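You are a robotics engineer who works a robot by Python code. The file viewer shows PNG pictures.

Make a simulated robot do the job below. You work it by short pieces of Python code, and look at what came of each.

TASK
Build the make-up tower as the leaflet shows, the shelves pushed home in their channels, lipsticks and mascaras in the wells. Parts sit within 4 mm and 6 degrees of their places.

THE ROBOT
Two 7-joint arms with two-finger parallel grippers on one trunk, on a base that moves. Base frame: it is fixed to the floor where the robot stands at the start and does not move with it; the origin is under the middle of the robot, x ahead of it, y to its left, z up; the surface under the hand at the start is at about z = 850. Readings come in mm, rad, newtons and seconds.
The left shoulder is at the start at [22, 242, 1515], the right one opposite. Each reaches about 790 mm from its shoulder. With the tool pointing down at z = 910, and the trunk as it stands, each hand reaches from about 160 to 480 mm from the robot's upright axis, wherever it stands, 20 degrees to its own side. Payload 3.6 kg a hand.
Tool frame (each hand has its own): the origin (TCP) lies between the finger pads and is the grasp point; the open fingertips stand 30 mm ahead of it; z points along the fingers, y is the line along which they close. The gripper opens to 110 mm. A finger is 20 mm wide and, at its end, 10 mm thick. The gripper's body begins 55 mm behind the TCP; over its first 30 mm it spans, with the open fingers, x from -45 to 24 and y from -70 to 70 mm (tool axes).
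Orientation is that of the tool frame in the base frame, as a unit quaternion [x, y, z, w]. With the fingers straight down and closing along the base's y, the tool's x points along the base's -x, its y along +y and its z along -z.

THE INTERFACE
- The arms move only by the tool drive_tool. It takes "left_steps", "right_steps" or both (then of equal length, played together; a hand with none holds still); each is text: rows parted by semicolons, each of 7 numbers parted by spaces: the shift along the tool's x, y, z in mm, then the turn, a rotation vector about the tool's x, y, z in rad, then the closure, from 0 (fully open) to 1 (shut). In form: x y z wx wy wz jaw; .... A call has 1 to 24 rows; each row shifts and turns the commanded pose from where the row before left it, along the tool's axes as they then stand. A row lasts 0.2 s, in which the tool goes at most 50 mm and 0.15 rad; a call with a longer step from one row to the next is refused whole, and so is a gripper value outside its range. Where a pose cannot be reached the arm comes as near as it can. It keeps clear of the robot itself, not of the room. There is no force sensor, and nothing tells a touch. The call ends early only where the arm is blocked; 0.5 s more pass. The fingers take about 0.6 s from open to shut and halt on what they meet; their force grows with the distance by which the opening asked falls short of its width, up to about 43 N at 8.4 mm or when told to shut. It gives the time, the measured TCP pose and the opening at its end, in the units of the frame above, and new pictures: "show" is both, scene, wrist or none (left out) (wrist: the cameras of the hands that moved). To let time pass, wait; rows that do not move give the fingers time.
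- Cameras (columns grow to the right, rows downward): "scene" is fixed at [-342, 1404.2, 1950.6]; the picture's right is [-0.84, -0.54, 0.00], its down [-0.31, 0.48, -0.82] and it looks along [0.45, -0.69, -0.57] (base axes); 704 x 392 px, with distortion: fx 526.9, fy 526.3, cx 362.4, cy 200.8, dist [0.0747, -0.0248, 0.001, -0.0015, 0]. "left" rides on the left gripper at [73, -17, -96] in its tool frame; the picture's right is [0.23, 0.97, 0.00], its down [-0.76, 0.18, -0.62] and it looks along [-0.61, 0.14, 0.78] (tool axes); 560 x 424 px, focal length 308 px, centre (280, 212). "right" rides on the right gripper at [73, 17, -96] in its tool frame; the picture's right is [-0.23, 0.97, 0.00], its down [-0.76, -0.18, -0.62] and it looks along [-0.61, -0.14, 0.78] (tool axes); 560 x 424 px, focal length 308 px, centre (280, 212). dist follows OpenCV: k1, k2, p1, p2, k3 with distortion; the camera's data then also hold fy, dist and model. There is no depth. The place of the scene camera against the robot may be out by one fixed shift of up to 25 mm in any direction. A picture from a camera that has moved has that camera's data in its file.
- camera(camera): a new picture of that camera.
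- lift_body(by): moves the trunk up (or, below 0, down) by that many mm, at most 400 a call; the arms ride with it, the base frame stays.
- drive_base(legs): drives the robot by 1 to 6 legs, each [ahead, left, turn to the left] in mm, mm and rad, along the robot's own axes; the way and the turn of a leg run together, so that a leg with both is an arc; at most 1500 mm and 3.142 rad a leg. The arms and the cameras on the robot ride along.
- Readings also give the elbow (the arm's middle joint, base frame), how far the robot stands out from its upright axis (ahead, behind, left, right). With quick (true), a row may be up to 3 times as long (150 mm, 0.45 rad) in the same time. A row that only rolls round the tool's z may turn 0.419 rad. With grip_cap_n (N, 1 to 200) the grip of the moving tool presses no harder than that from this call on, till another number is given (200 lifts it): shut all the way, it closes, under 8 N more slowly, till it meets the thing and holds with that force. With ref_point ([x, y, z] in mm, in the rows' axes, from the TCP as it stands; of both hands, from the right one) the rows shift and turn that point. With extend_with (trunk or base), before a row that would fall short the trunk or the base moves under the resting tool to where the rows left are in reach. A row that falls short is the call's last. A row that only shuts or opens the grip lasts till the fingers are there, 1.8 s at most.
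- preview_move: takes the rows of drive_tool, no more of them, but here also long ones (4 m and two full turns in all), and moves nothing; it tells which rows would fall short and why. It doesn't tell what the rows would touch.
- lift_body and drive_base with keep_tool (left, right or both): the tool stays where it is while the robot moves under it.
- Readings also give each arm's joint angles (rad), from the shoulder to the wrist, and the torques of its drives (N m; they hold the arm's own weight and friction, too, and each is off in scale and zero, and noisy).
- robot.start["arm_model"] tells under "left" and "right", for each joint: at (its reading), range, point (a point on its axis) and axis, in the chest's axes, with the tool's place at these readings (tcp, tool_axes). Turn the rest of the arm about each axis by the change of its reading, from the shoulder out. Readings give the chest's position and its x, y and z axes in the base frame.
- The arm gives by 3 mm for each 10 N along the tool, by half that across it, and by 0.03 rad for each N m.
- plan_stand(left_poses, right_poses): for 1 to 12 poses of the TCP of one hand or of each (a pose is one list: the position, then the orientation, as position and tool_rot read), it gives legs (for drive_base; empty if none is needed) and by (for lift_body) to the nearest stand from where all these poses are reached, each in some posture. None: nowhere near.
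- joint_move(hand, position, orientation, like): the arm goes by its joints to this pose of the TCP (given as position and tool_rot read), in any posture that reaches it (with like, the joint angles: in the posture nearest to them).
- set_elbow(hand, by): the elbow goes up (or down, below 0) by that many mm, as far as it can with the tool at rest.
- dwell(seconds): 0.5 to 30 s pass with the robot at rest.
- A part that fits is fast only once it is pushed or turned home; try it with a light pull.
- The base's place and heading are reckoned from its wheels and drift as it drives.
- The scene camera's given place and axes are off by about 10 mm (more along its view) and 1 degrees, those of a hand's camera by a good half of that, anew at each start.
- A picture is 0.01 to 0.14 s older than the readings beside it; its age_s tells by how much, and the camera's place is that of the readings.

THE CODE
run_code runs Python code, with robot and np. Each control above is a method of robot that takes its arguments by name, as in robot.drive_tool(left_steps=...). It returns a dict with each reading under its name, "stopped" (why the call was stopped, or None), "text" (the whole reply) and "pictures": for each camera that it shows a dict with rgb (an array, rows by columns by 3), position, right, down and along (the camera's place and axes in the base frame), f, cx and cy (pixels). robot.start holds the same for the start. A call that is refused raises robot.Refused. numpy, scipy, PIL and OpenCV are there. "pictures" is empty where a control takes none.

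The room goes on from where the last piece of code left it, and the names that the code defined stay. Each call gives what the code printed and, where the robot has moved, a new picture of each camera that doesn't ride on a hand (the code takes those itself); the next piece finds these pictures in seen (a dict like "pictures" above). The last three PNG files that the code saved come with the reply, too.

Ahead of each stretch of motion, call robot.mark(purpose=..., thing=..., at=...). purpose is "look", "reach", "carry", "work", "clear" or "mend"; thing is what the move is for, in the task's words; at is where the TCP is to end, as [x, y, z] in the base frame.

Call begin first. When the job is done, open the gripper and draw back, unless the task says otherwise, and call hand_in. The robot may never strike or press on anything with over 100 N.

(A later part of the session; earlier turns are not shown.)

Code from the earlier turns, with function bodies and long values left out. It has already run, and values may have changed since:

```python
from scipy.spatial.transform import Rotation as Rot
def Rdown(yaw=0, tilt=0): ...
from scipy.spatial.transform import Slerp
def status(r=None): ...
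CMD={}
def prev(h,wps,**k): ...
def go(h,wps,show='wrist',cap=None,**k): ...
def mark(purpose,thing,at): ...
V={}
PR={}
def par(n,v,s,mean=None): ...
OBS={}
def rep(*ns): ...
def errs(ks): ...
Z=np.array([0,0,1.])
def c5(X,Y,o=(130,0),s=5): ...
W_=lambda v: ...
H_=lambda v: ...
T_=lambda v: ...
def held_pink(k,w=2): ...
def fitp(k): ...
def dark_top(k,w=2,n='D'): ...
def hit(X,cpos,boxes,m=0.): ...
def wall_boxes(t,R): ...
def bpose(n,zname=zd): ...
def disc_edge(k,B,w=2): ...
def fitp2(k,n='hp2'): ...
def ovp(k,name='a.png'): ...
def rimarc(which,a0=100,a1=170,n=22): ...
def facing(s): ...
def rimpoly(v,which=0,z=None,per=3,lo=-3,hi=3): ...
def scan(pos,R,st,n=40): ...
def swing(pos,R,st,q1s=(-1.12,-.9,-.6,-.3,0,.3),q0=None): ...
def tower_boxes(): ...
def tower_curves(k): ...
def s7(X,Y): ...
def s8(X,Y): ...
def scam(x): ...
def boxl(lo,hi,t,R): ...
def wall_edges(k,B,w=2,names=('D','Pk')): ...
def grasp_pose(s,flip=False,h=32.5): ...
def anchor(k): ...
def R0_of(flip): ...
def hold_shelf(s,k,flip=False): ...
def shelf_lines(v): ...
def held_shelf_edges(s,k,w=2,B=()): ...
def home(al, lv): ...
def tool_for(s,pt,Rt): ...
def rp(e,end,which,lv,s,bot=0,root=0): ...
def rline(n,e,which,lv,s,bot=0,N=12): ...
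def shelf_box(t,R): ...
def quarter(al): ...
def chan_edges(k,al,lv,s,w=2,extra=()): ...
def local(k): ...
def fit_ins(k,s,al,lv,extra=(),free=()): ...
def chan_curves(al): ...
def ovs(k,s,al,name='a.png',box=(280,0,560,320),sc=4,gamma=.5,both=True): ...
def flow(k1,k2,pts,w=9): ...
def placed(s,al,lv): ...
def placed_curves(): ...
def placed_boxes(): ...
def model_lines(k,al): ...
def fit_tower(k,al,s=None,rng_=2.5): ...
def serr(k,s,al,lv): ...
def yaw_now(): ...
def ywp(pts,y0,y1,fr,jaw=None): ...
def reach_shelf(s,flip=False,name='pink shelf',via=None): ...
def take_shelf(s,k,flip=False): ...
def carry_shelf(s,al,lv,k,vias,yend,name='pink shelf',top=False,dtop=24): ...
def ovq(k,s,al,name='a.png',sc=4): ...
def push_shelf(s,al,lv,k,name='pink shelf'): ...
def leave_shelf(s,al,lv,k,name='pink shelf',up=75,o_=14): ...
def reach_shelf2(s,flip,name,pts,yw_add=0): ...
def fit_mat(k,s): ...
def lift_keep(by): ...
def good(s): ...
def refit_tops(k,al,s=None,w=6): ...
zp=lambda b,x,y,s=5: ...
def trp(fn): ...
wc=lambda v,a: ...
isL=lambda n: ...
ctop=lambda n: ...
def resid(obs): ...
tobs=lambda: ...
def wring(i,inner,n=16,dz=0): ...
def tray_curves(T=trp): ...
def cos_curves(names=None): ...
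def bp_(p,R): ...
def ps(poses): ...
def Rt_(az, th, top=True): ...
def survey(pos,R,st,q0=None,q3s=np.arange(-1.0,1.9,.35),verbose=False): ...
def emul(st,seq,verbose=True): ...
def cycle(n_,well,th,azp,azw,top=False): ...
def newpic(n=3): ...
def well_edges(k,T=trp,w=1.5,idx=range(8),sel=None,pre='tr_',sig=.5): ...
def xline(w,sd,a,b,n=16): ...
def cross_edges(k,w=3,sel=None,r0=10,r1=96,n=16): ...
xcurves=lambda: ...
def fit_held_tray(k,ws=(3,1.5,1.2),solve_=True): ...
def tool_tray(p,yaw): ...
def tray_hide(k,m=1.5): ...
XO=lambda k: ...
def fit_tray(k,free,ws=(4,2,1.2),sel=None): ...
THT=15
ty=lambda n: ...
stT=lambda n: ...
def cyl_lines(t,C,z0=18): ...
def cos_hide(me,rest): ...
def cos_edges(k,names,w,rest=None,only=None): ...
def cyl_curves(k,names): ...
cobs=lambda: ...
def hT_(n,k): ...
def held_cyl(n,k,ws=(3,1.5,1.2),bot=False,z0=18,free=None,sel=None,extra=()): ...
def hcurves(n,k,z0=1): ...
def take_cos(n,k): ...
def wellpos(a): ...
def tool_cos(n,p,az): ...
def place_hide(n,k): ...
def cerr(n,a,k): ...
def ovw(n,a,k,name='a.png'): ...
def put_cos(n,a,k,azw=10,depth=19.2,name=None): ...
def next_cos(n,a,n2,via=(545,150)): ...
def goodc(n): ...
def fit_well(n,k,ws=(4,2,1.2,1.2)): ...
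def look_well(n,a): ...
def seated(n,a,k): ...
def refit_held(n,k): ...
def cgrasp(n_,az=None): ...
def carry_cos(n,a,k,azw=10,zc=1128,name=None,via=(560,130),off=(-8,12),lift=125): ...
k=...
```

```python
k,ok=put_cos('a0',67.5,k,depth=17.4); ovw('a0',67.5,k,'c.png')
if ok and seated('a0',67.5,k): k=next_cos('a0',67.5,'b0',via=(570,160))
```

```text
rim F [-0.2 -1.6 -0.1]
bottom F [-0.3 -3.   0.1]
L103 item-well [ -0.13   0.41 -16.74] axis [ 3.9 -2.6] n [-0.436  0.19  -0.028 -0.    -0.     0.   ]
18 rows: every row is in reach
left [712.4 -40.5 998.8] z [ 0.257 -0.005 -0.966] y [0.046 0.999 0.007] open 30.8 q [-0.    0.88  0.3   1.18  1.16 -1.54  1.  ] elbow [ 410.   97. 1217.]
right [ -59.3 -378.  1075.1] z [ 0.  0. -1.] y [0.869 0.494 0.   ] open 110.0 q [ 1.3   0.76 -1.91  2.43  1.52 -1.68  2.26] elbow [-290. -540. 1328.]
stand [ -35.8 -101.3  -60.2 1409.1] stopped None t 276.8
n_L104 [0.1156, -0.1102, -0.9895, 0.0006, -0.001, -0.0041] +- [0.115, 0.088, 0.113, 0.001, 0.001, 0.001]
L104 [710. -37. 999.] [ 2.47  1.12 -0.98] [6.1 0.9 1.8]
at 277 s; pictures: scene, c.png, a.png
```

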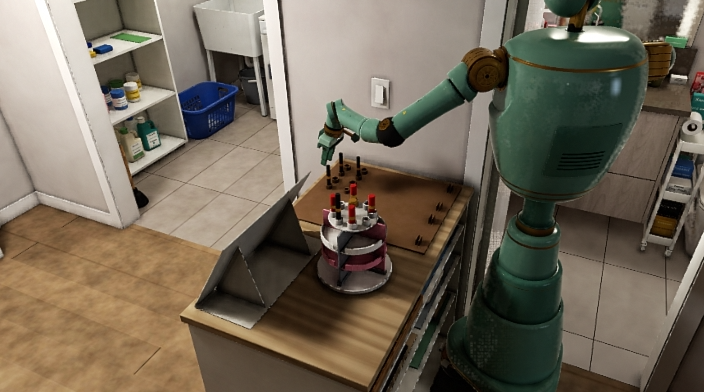

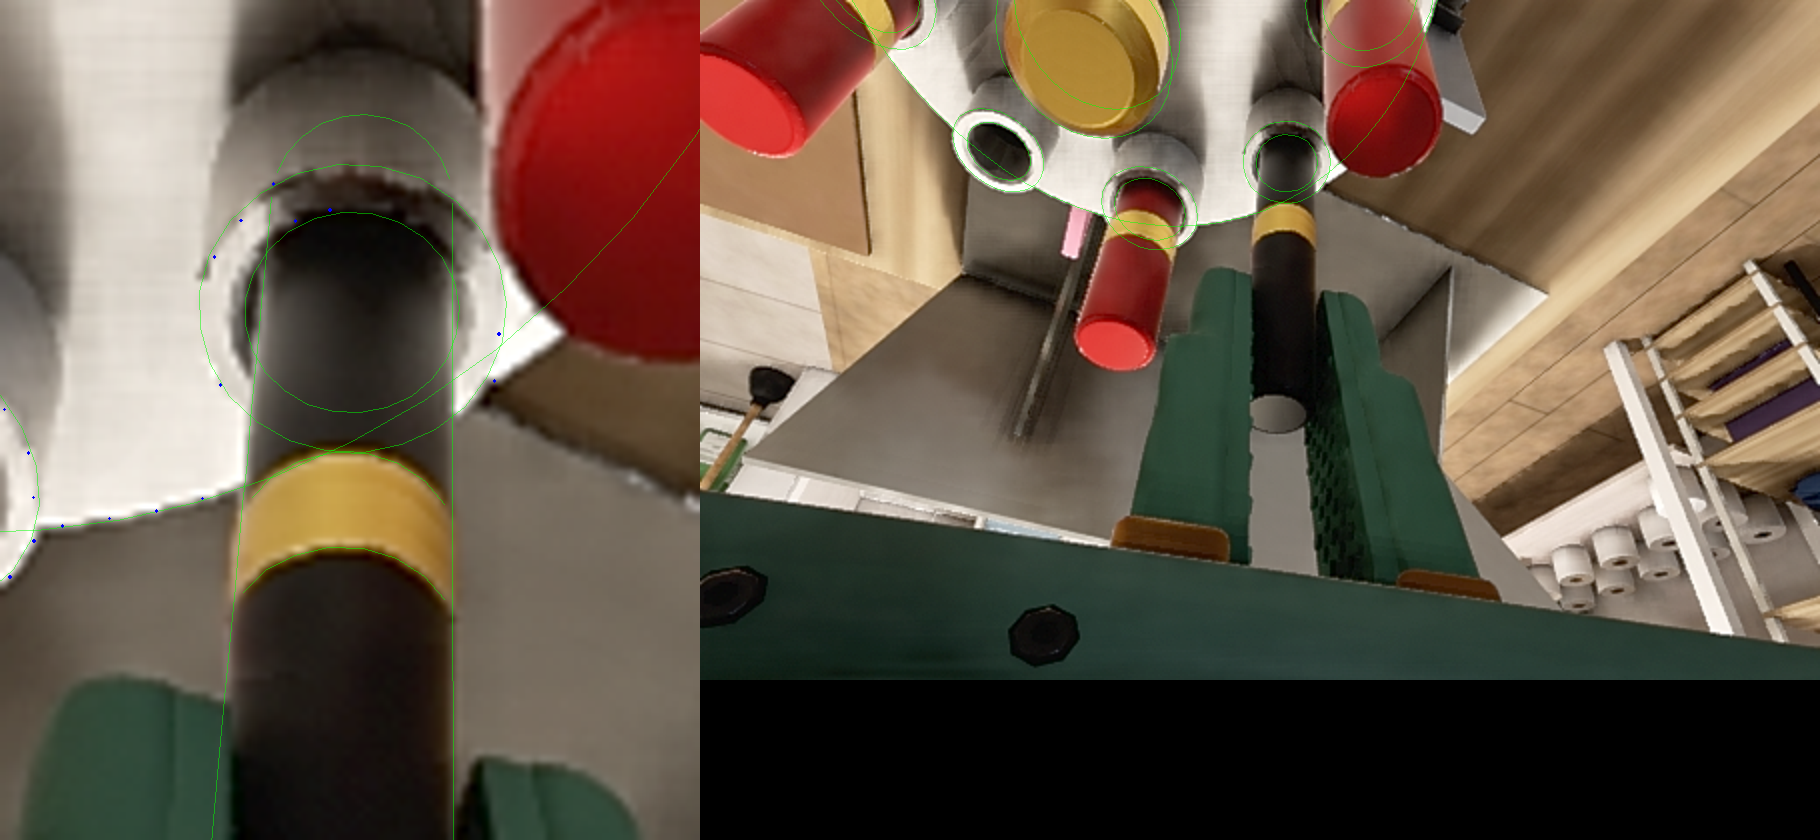

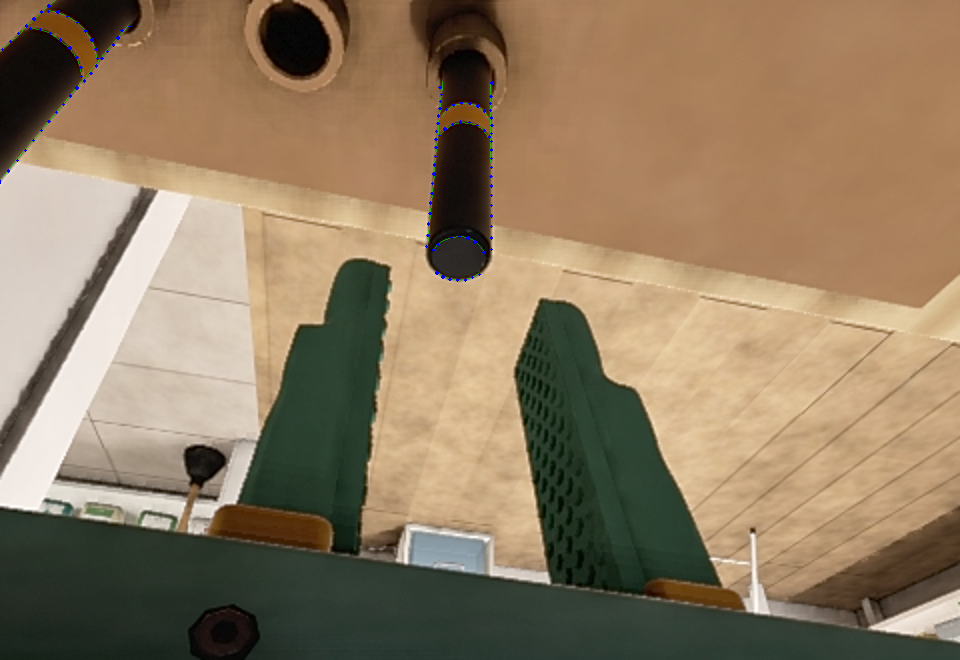

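```python
k=take_cos('b0',k)
if goodc('b0'): k=carry_cos('b0',337.5,k,via=(590,140),zc=1132,off=(-15,25),lift=100); ovw('b0',337.5,k)
```

```text
open 13.5 None
prior [2.2264e+01 4.2900e-01 9.8650e+01 1.0000e-03 1.0000e-03 4.0000e-03]
hb0 [22.723, 0.253, 98.25, -0.002, 0.003, 0.004] +- [0.296, 0.169, 0.42, 0.004, 0.006, 0.008]
n_L105 [-0.1828, -0.7366, -1.0383, 0.0011, -0.0002, -0.0001] +- 
L105 [710. -37. 957.] [-0.3  -0.46 -0.32] [ 0.2 -1.3  3.9]
18 rows: every row is in reach
left [ 479.2  316.7 1178.8] z [ 0.253  0.041 -0.966] y [-0.175  0.985 -0.004] open 13.4 q [-0.78  0.33  1.8   1.88  1.87 -2.47  0.95] elbow [ 193.  238. 1213.]
right [ -59.5 -377.9 1075.1] z [ 0.  0. -1.] y [0.869 0.494 0.   ] open 110.0 q [ 1.3   0.76 -1.91  2.43  1.52 -1.68  2.26] elbow [-290. -540. 1328.]
stand [ -35.8 -101.3  -60.2 1409.1] stopped None t 282.7
L106 item-well [-0.13  1.19  5.11] axis [3.1 0.2] n [ 0.836  0.522 -0.529  0.001 -0.001  0.   ]
held moved [-0.04  -0.274 -0.035  0.    -0.001  0.   ]
L106 item-well [-0.05  0.93  5.16] axis [2.2 0.4] n [ 0.836  0.522 -0.529  0.001 -0.001  0.   ]
L106 [ 477.  320. 1180.] [ 0.19  1.2  -1.37] [-0.2  3.1  3.2]
at 283 s; pictures: scene, b.png, a.png
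```

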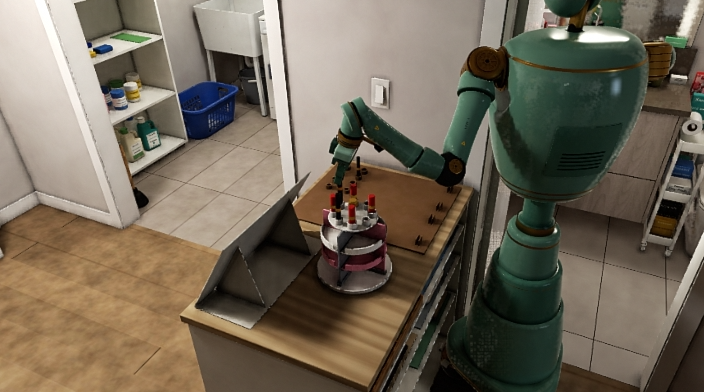

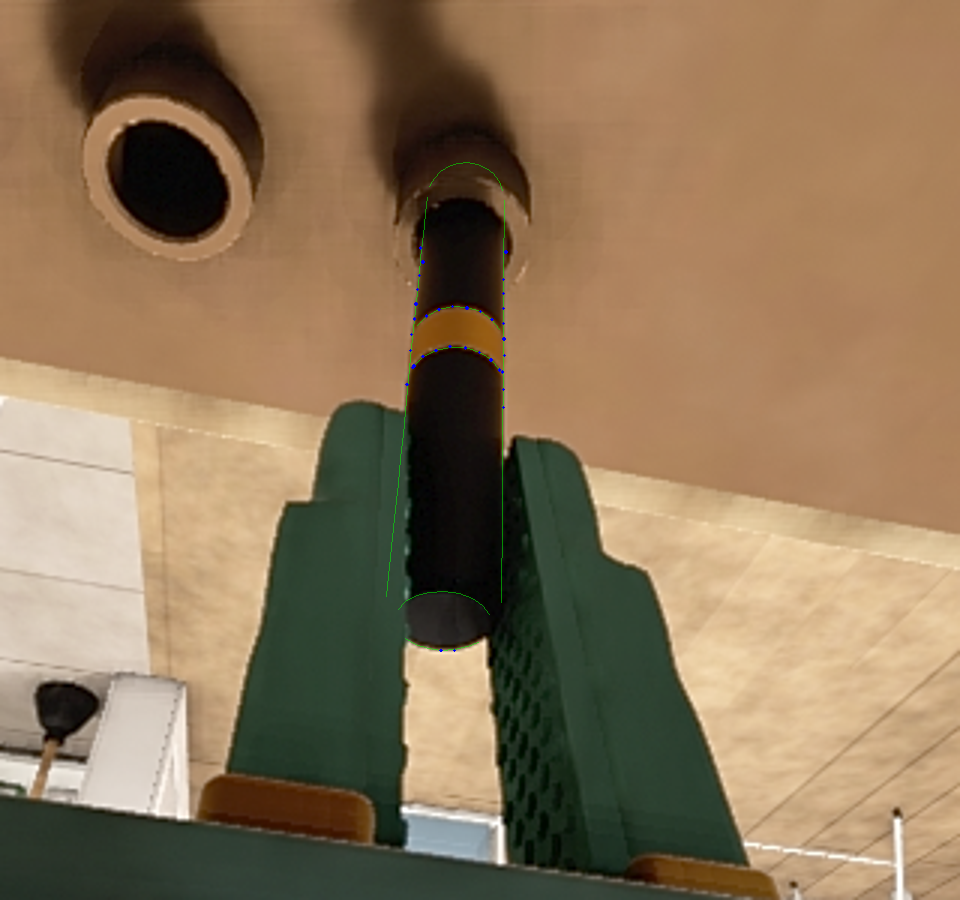

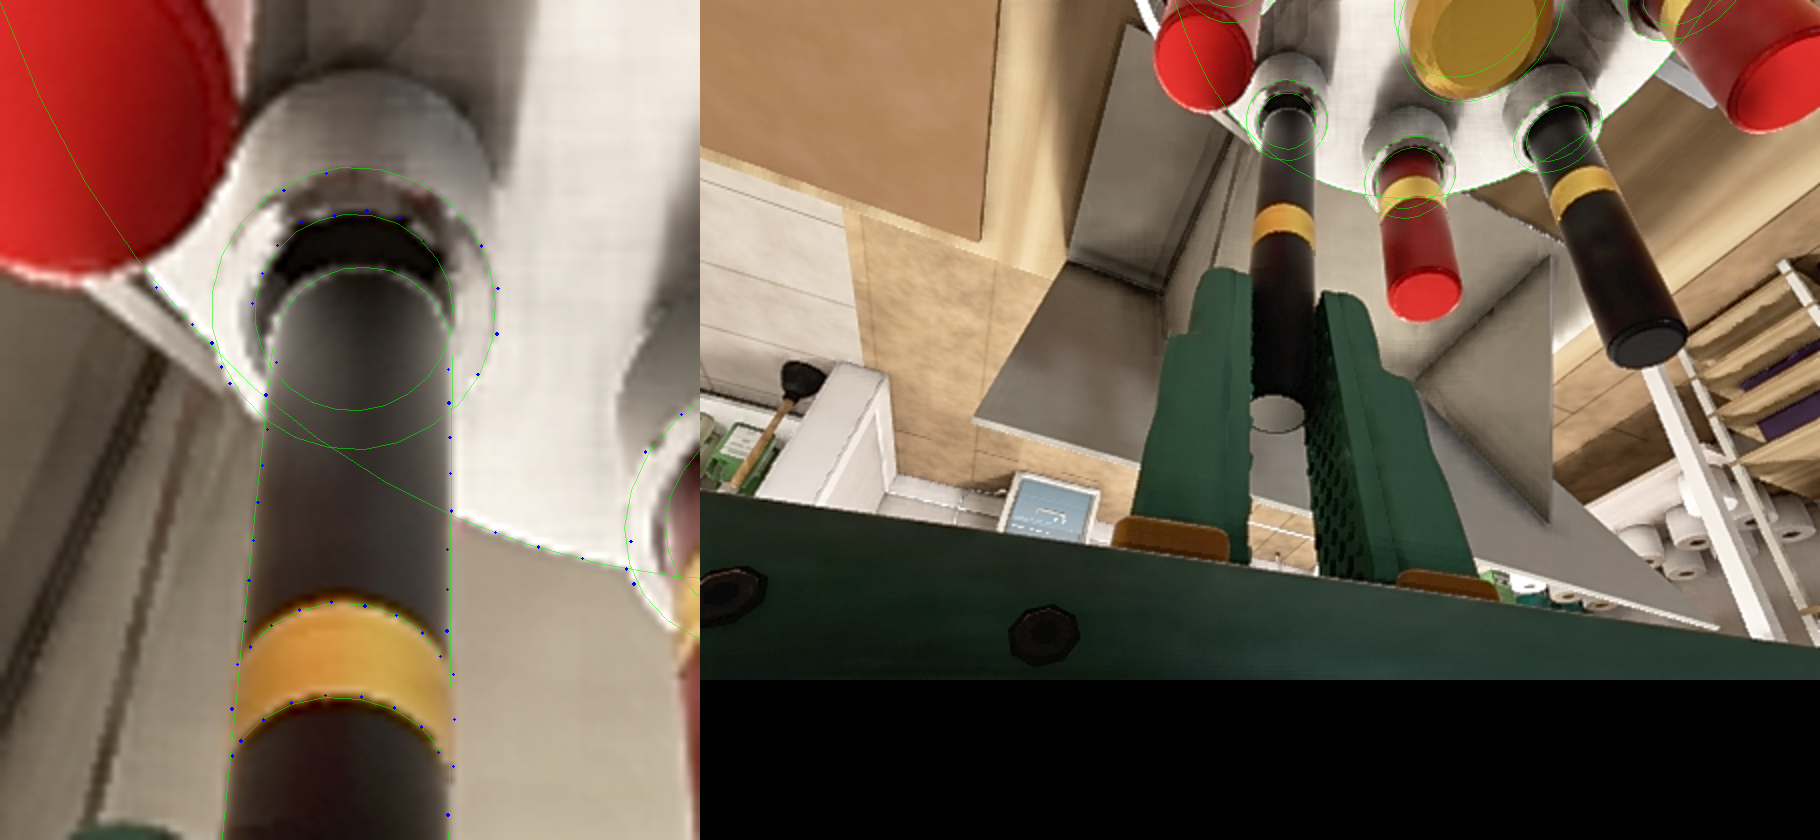

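```python
k,ok=put_cos('b0',337.5,k,depth=17.4); ovw('b0',337.5,k,'c.png')
if ok and seated('b0',337.5,k): k=next_cos('b0',337.5,'a2',via=(555,140))
```

```text
rim F [ 3.9  0.4 -3.6]
bottom F [ 4.3  0.5 -2.9]
L107 item-well [ -0.24  -0.3  -16.34] axis [ 1.6 -1.1] n [-0.042  0.023  0.274  0.002 -0.    -0.001]
18 rows: every row is in reach
left [ 631.8 -143.1 1003.1] z [ 0.254 -0.053 -0.966] y [ 0.197  0.98  -0.002] open 30.9 q [ 0.    0.83  0.09  1.52  1.16 -1.67  1.28] elbow [ 402.   88. 1202.]
right [ -59.3 -378.  1075.1] z [ 0.  0. -1.] y [0.869 0.496 0.   ] open 110.0 q [ 1.29  0.76 -1.91  2.42  1.52 -1.68  2.26] elbow [-289. -542. 1330.]
stand [ -35.8 -101.3  -60.2 1410.5] stopped None t 289.6
n_L108 [-1.1432, -0.4153, -1.4112, 0.0005, 0.0004, -0.0003] +- [0.174, 0.104, 0.235, 0.001, 0.001, 0.001]
L108 [ 633. -139.  999.] [-1.51 -0.42  2.35] [-0.6 -0.9 -7.1]
at 290 s; pictures: scene, c.png, a.png
```

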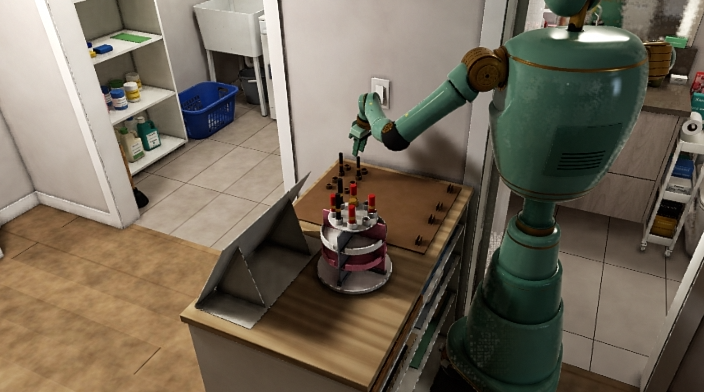

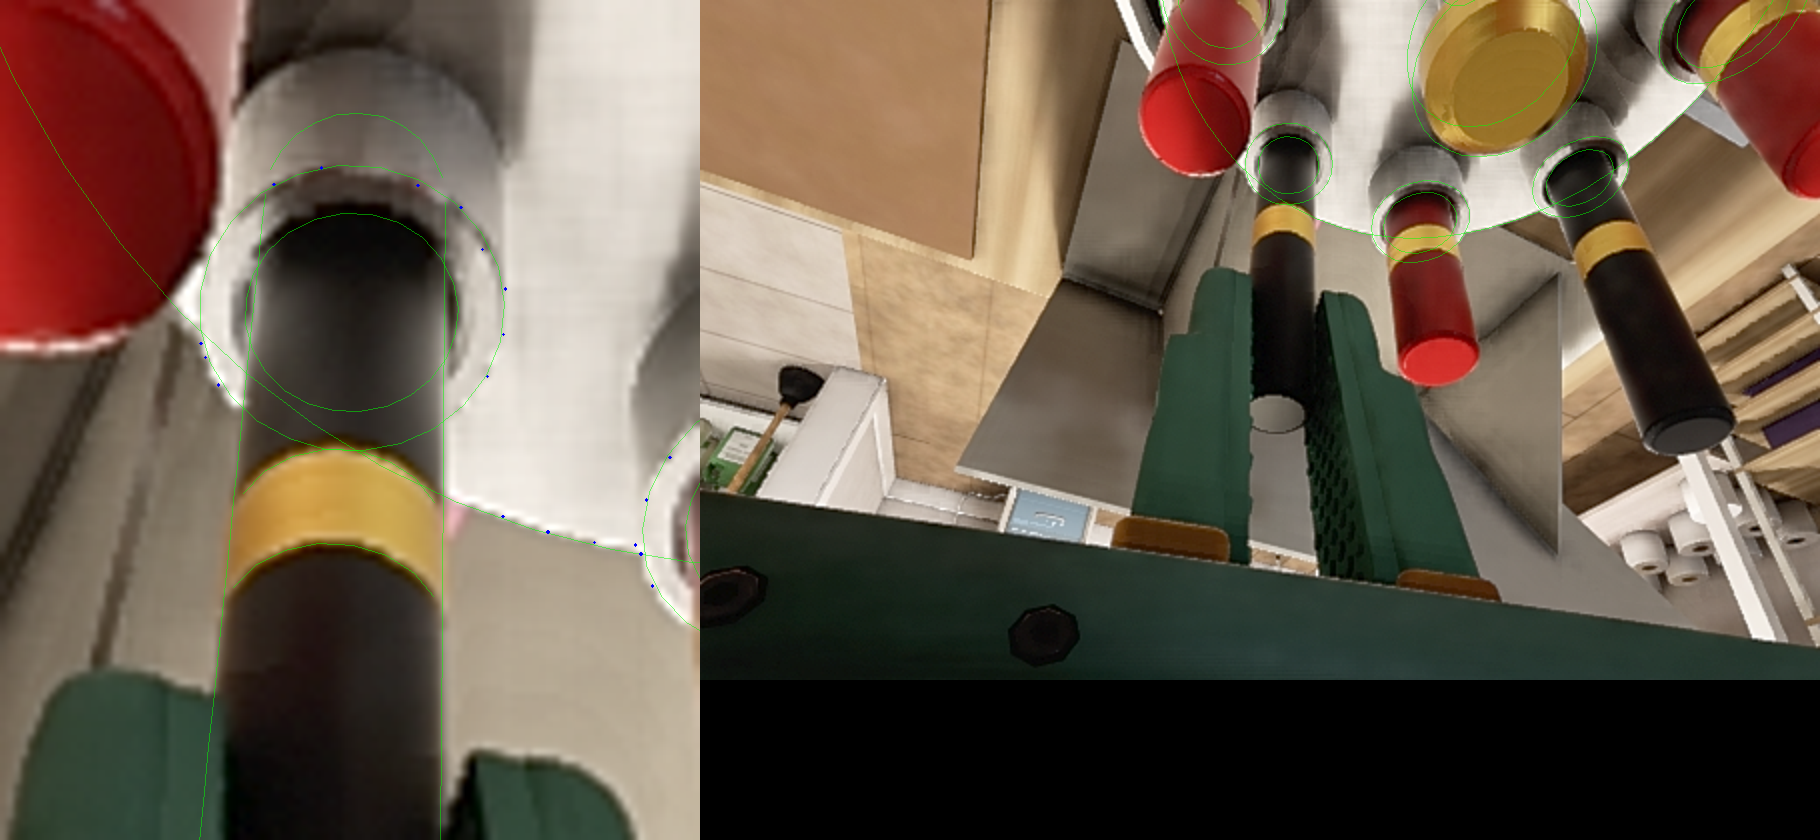

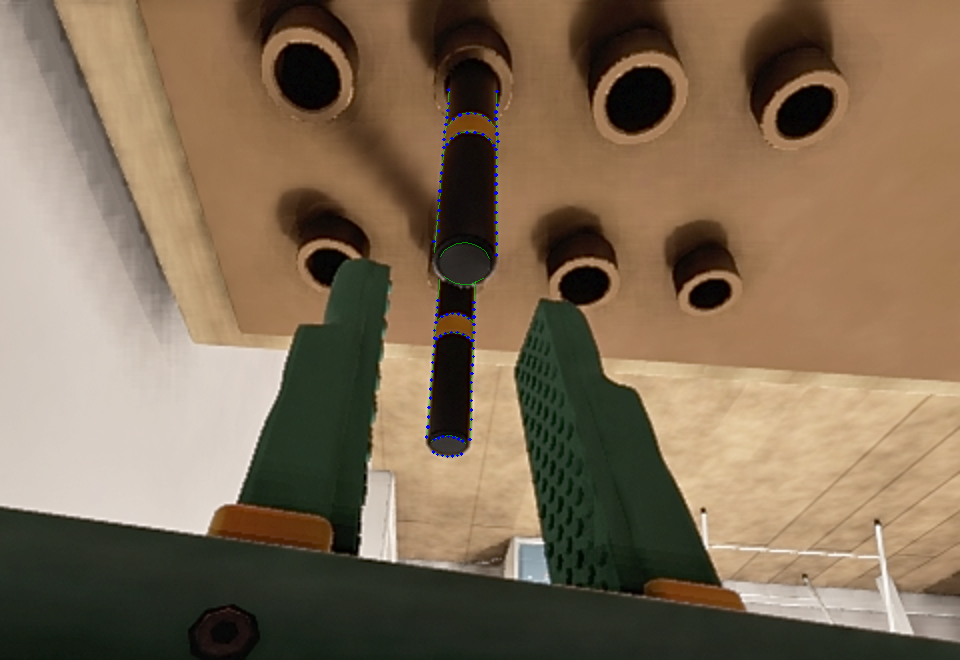

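```python
k=take_cos('a2',k)
if goodc('a2'):
    k2_=carry_cos('a2',157.5,k,via=(510,130),zc=1143,off=(-15,25),lift=100)
    if k2_: k=k2_; ovw('a2',157.5,k)
```

```text
open 13.7 None
prior [ 2.3900e+01  2.5000e-02  9.8147e+01  0.0000e+00 -1.0000e-03  7.0000e-03]
ha2 [23.817, 0.17, 97.54, -0.002, -0.001, 0.008] +- [0.293, 0.174, 0.419, 0.004, 0.006, 0.008]
n_L109 [-0.0266, 0.5139, -0.0, 0.0, 0.0, 0.0002] +- 
L109 [ 633. -139.  957.] [ 1.63 -0.2  -0.38] [-1.3  1.   7.1]
22 rows: every row is in reach
left [ 379.3  358.6 1179. ] z [ 0.257  0.041 -0.965] y [-0.175  0.985 -0.005] open 13.8 q [-0.83  0.09  1.97  1.94  1.97 -2.46  0.75] elbow [ 112.  231. 1216.]
right [ -59.5 -377.9 1075.2] z [ 0.  0. -1.] y [0.869 0.494 0.   ] open 110.0 q [ 1.29  0.76 -1.91  2.42  1.52 -1.68  2.26] elbow [-293. -541. 1332.]
stand [ -35.8 -101.3  -60.2 1410.5] stopped None t 296.7
L110 item-well [-2.84 -0.01  5.78] axis [-3.3  0. ] n [-0.61   0.799 -0.64   0.001  0.001  0.   ]
held moved [-0.159 -0.256  0.101  0.    -0.002 -0.   ]
L110 item-well [-2.62 -0.23  5.73] axis [-5.6 -0.4] n [-0.61   0.799 -0.64   0.001  0.001  0.   ]
L110 [ 379.  362. 1179.] [-3.17 -0.01 -0.72] [-0.  -3.3 -0.3]
at 297 s; pictures: scene, b.png, a.png
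```

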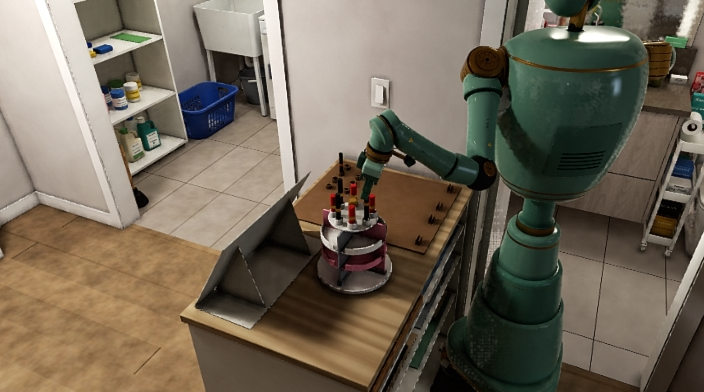

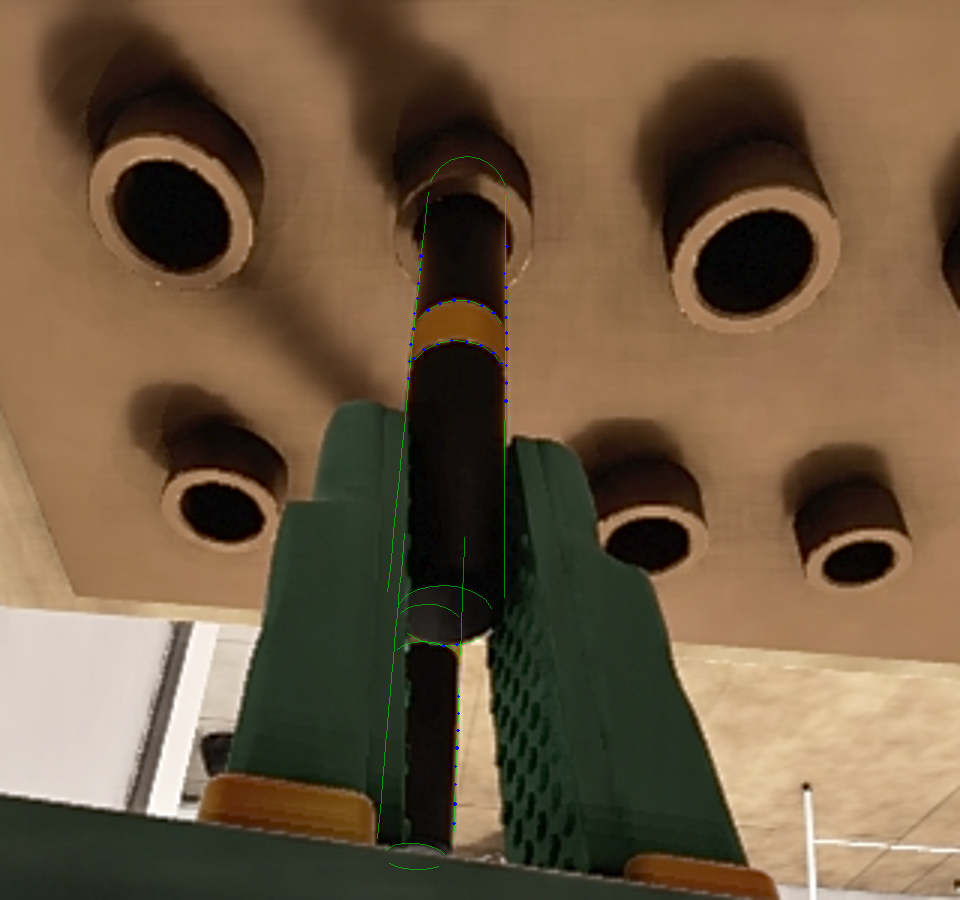

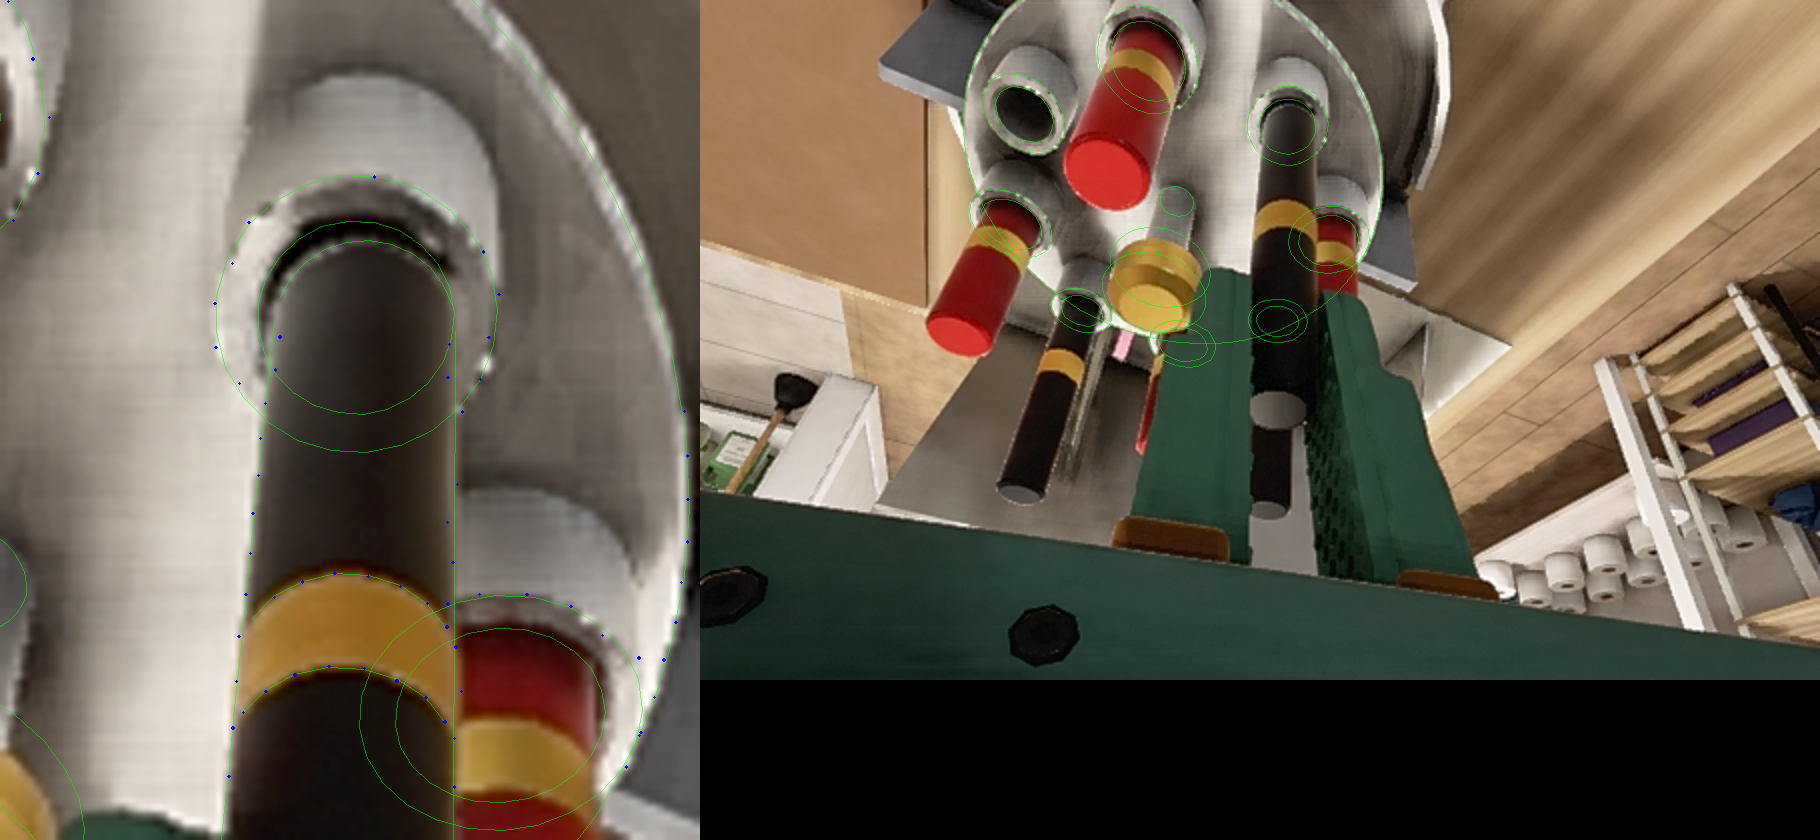

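```python
k,ok=put_cos('a2',157.5,k,depth=17.4); ovw('a2',157.5,k,'c.png')
if ok and seated('a2',157.5,k): k=next_cos('a2',157.5,'b2',via=(520,140))
```

```text
rim F [ 0.4 -1.2  0.3]
bottom F [ 0.1 -1.8 -3.1]
L111 item-well [ -0.03  -0.61 -15.65] axis [1.4 3.1] n [-0.595  0.49  -0.544  0.     0.     0.001]
20 rows: every row is in reach
left [ 709.  -146.8 1000.9] z [ 0.25  -0.041 -0.967] y [ 0.162  0.987 -0.   ] open 30.6 q [ 0.32  0.86 -0.05  1.09  1.15 -1.54  1.04] elbow [ 432.   36. 1222.]
right [ -59.3 -378.1 1075.1] z [ 0.  0. -1.] y [0.869 0.494 0.   ] open 110.0 q [ 1.3   0.76 -1.9   2.43  1.53 -1.68  2.26] elbow [-289. -542. 1327.]
stand [ -35.8 -101.3  -60.2 1407.7] stopped None t 304.1
n_L112 [-0.6149, 0.2189, -1.5183, 0.0004, -0.0001, -0.0] +- [0.249, 0.102, 0.348, 0.001, 0.001, 0.001]
L112 [ 708. -140.  999.] [ 1.25 -1.4  -0.09] [1.1 4.9 5.2]
at 304 s; pictures: scene, c.png, a.png
```

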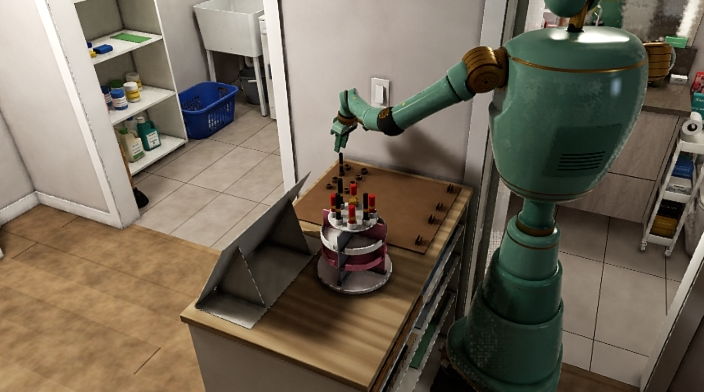

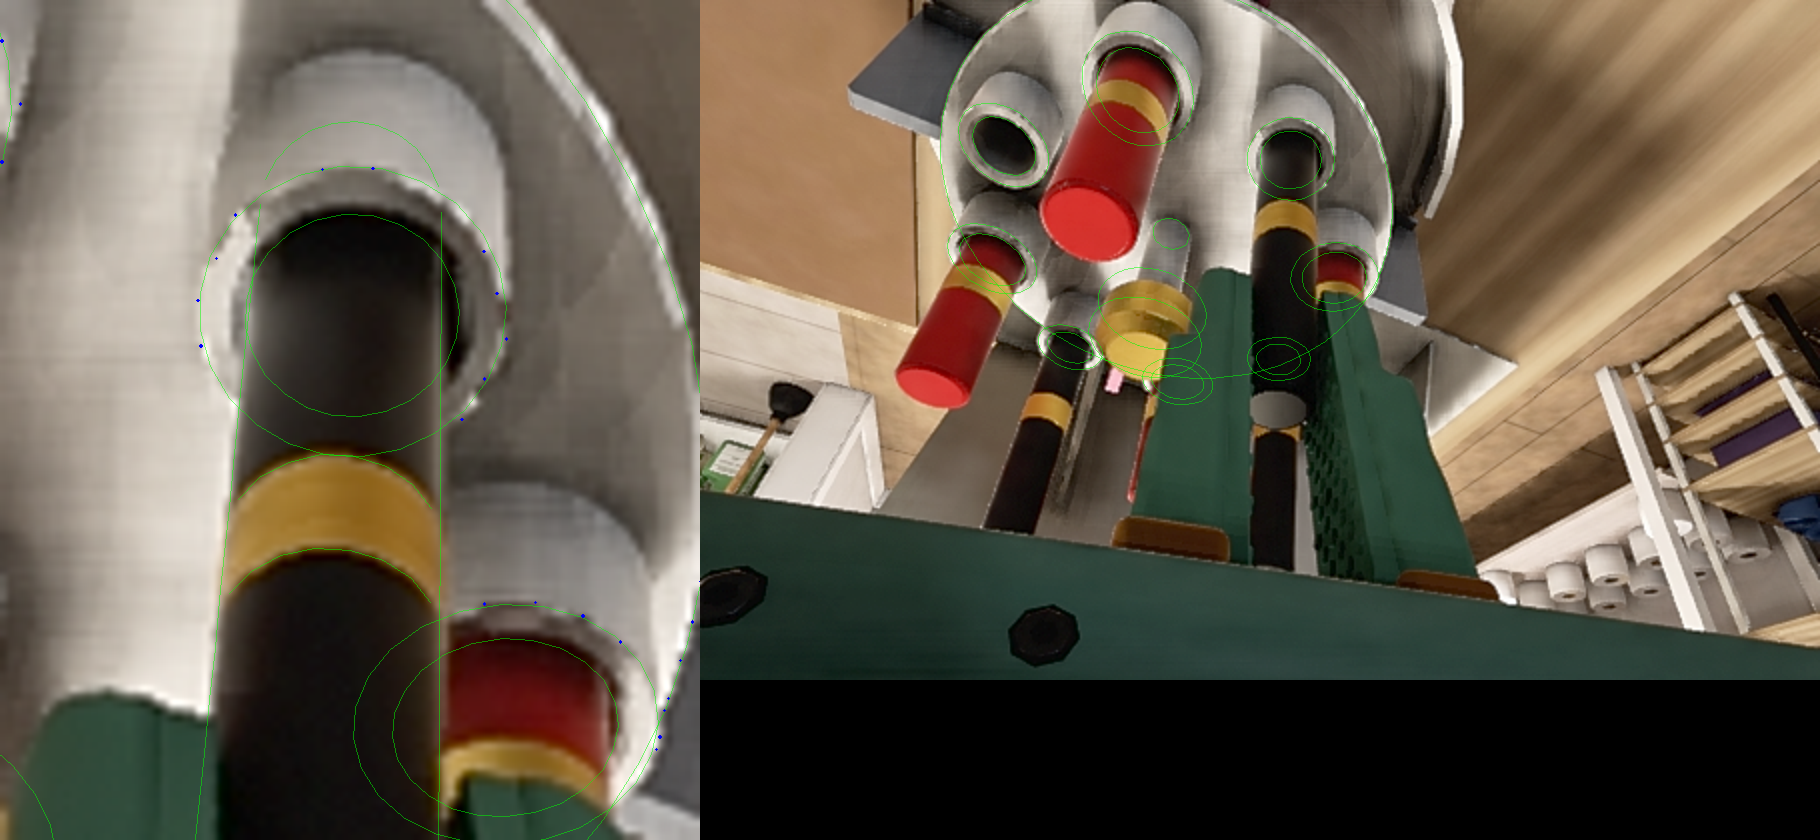

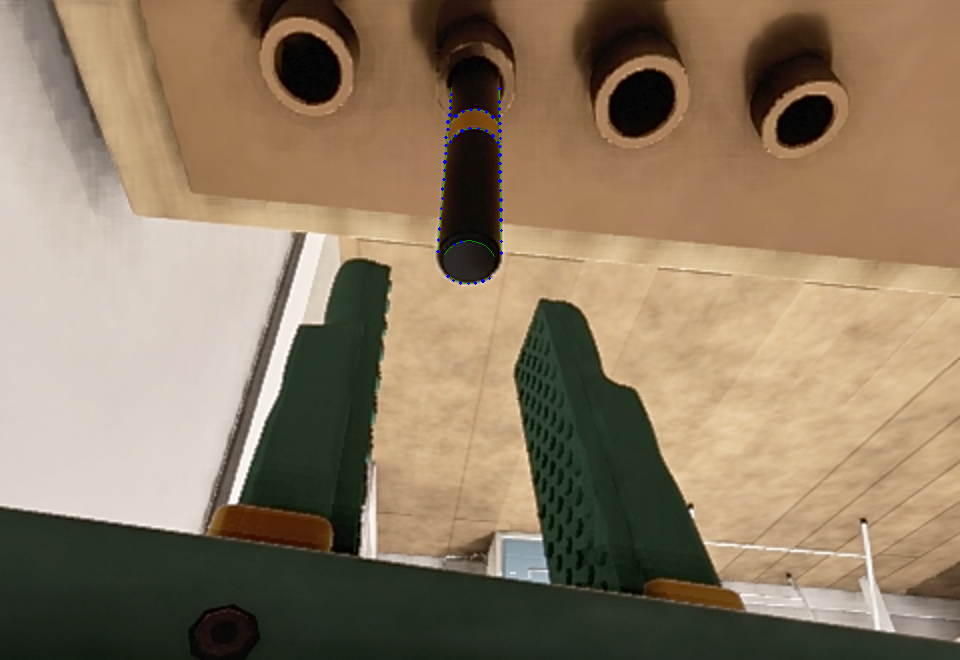

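```python
k=take_cos('b2',k)
if goodc('b2'):
    k2_=carry_cos('b2',247.5,k,via=(525,110),zc=1136,off=(-20,25),lift=100)
    if k2_: k=k2_; ovw('b2',247.5,k)
```

```text
open 13.6 None
prior [ 2.46440e+01 -5.83000e-01  1.00173e+02 -2.00000e-03  5.00000e-03
 -4.00000e-03]
hb2 [25.999, -0.734, 100.677, -0.003, 0.001, -0.003] +- [0.39, 0.213, 0.546, 0.005, 0.007, 0.008]
n_L113 [0.0, 0.0, 0.0, 0.0, 0.0, 0.0] +- 
L113 [ 708. -140.  957.] [1.31 0.44 1.76] [-1.4 -5.  -4.1]
20 rows: every row is in reach
left [ 410.9  291.  1180.3] z [ 0.257  0.041 -0.965] y [-0.163  0.987 -0.001] open 13.7 q [-0.83  0.11  1.83  2.13  1.99 -2.47  1.  ] elbow [ 120.  231. 1212.]
right [ -59.4 -378.  1075.1] z [ 0.  0. -1.] y [0.869 0.494 0.   ] open 110.0 q [ 1.3   0.76 -1.91  2.43  1.52 -1.68  2.26] elbow [-287. -540. 1328.]
stand [ -35.8 -101.3  -60.2 1410.4] stopped None t 310.5
L114 item-well [-1.14  2.51  3.79] axis [ 0.2 -2.6] n [-0.645  0.04  -0.332  0.002  0.001 -0.001]
held moved [-0.017 -0.221  0.014  0.005 -0.002 -0.002]
L114 item-well [-1.08  2.3   3.79] axis [-2.4  2.7] n [-0.645  0.04  -0.332  0.002  0.001 -0.001]
L114 [ 409.  292. 1182.] [-1.11  2.24 -2.7 ] [ 2.6  0.2 -0.9]
at 310 s; pictures: scene, b.png, a.png
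```

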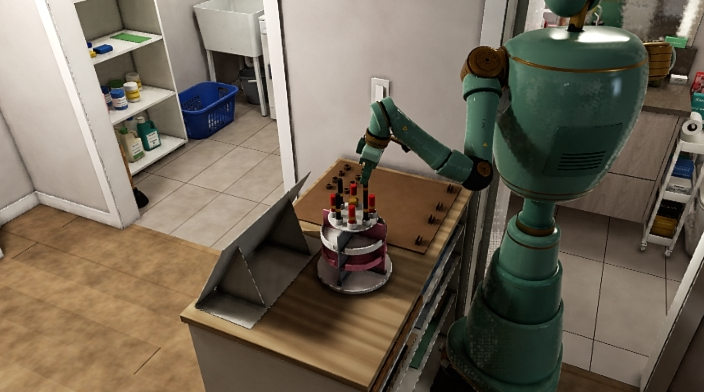

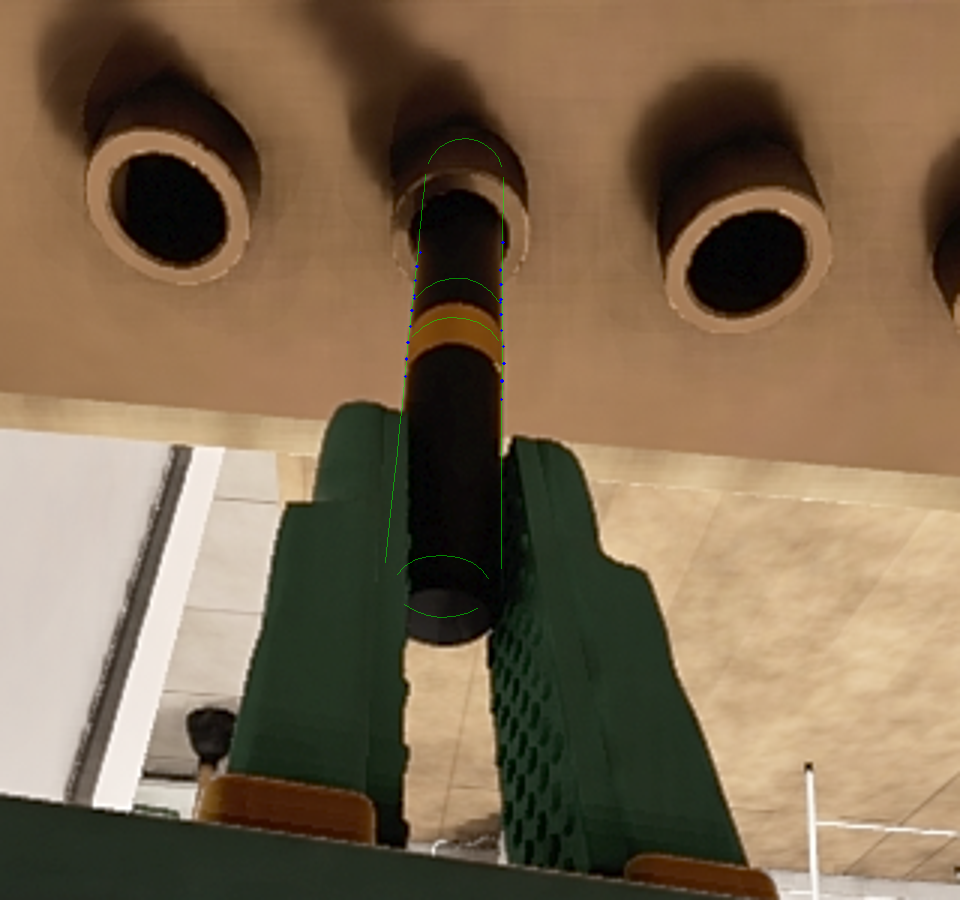

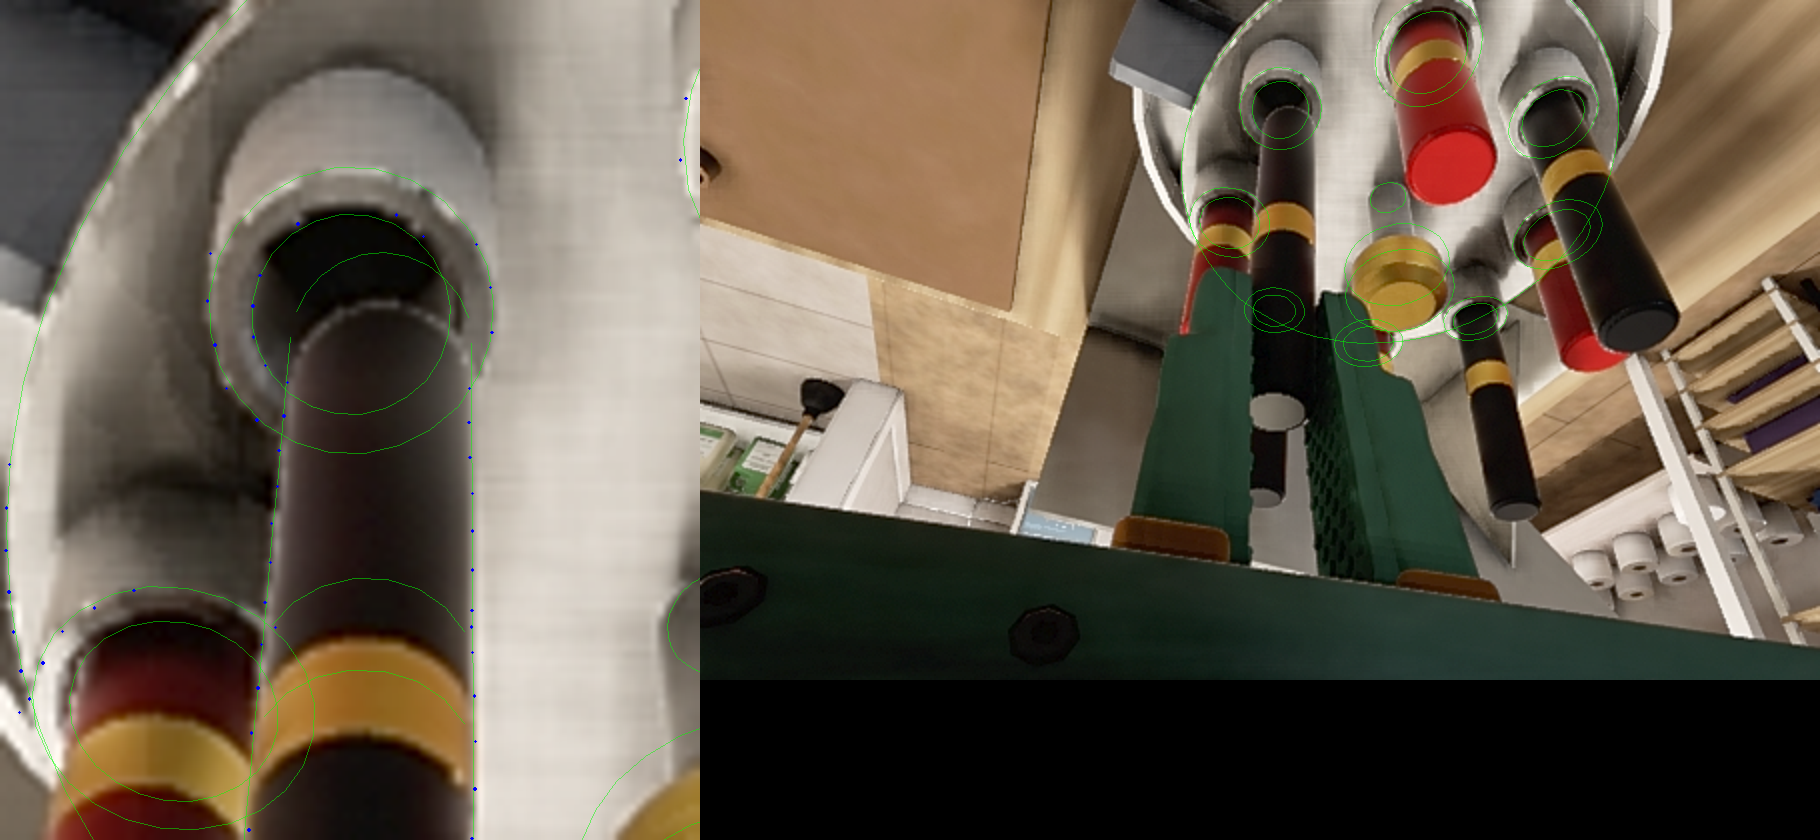

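```python
par('hb2',[23.3,-.5,98.,0,0,0],[1,1,.5,.008,.006,.008])
for o_ in [o for o in OBS if o.startswith('hc_') and o.split('@')[1] in ('L113',k)]: OBS.pop(o_)
held_cyl('b2','L113'); rep('hb2'); refit_held('b2',k); rep('hb2'); fit_well('b2',k,(2,1.5,1.2)); cerr('b2',247.5,k); ovw('b2',247.5,k)
```

```text
hb2 [23.083, -0.484, 97.893, 0.001, -0.002, 0.0] +- [0.255, 0.178, 0.37, 0.004, 0.005, 0.008]
held moved [-0.109  0.026  0.008  0.003 -0.002 -0.001]
hb2 [22.973, -0.458, 97.901, 0.004, -0.003, -0.001] +- [0.197, 0.111, 0.228, 0.003, 0.004, 0.005]
L114 item-well [0.67 3.03 7.15] axis [-5.5  2.1] n [-1.033 -0.112 -0.449  0.002 -0.    -0.002]
at 310 s; pictures: a.png
```

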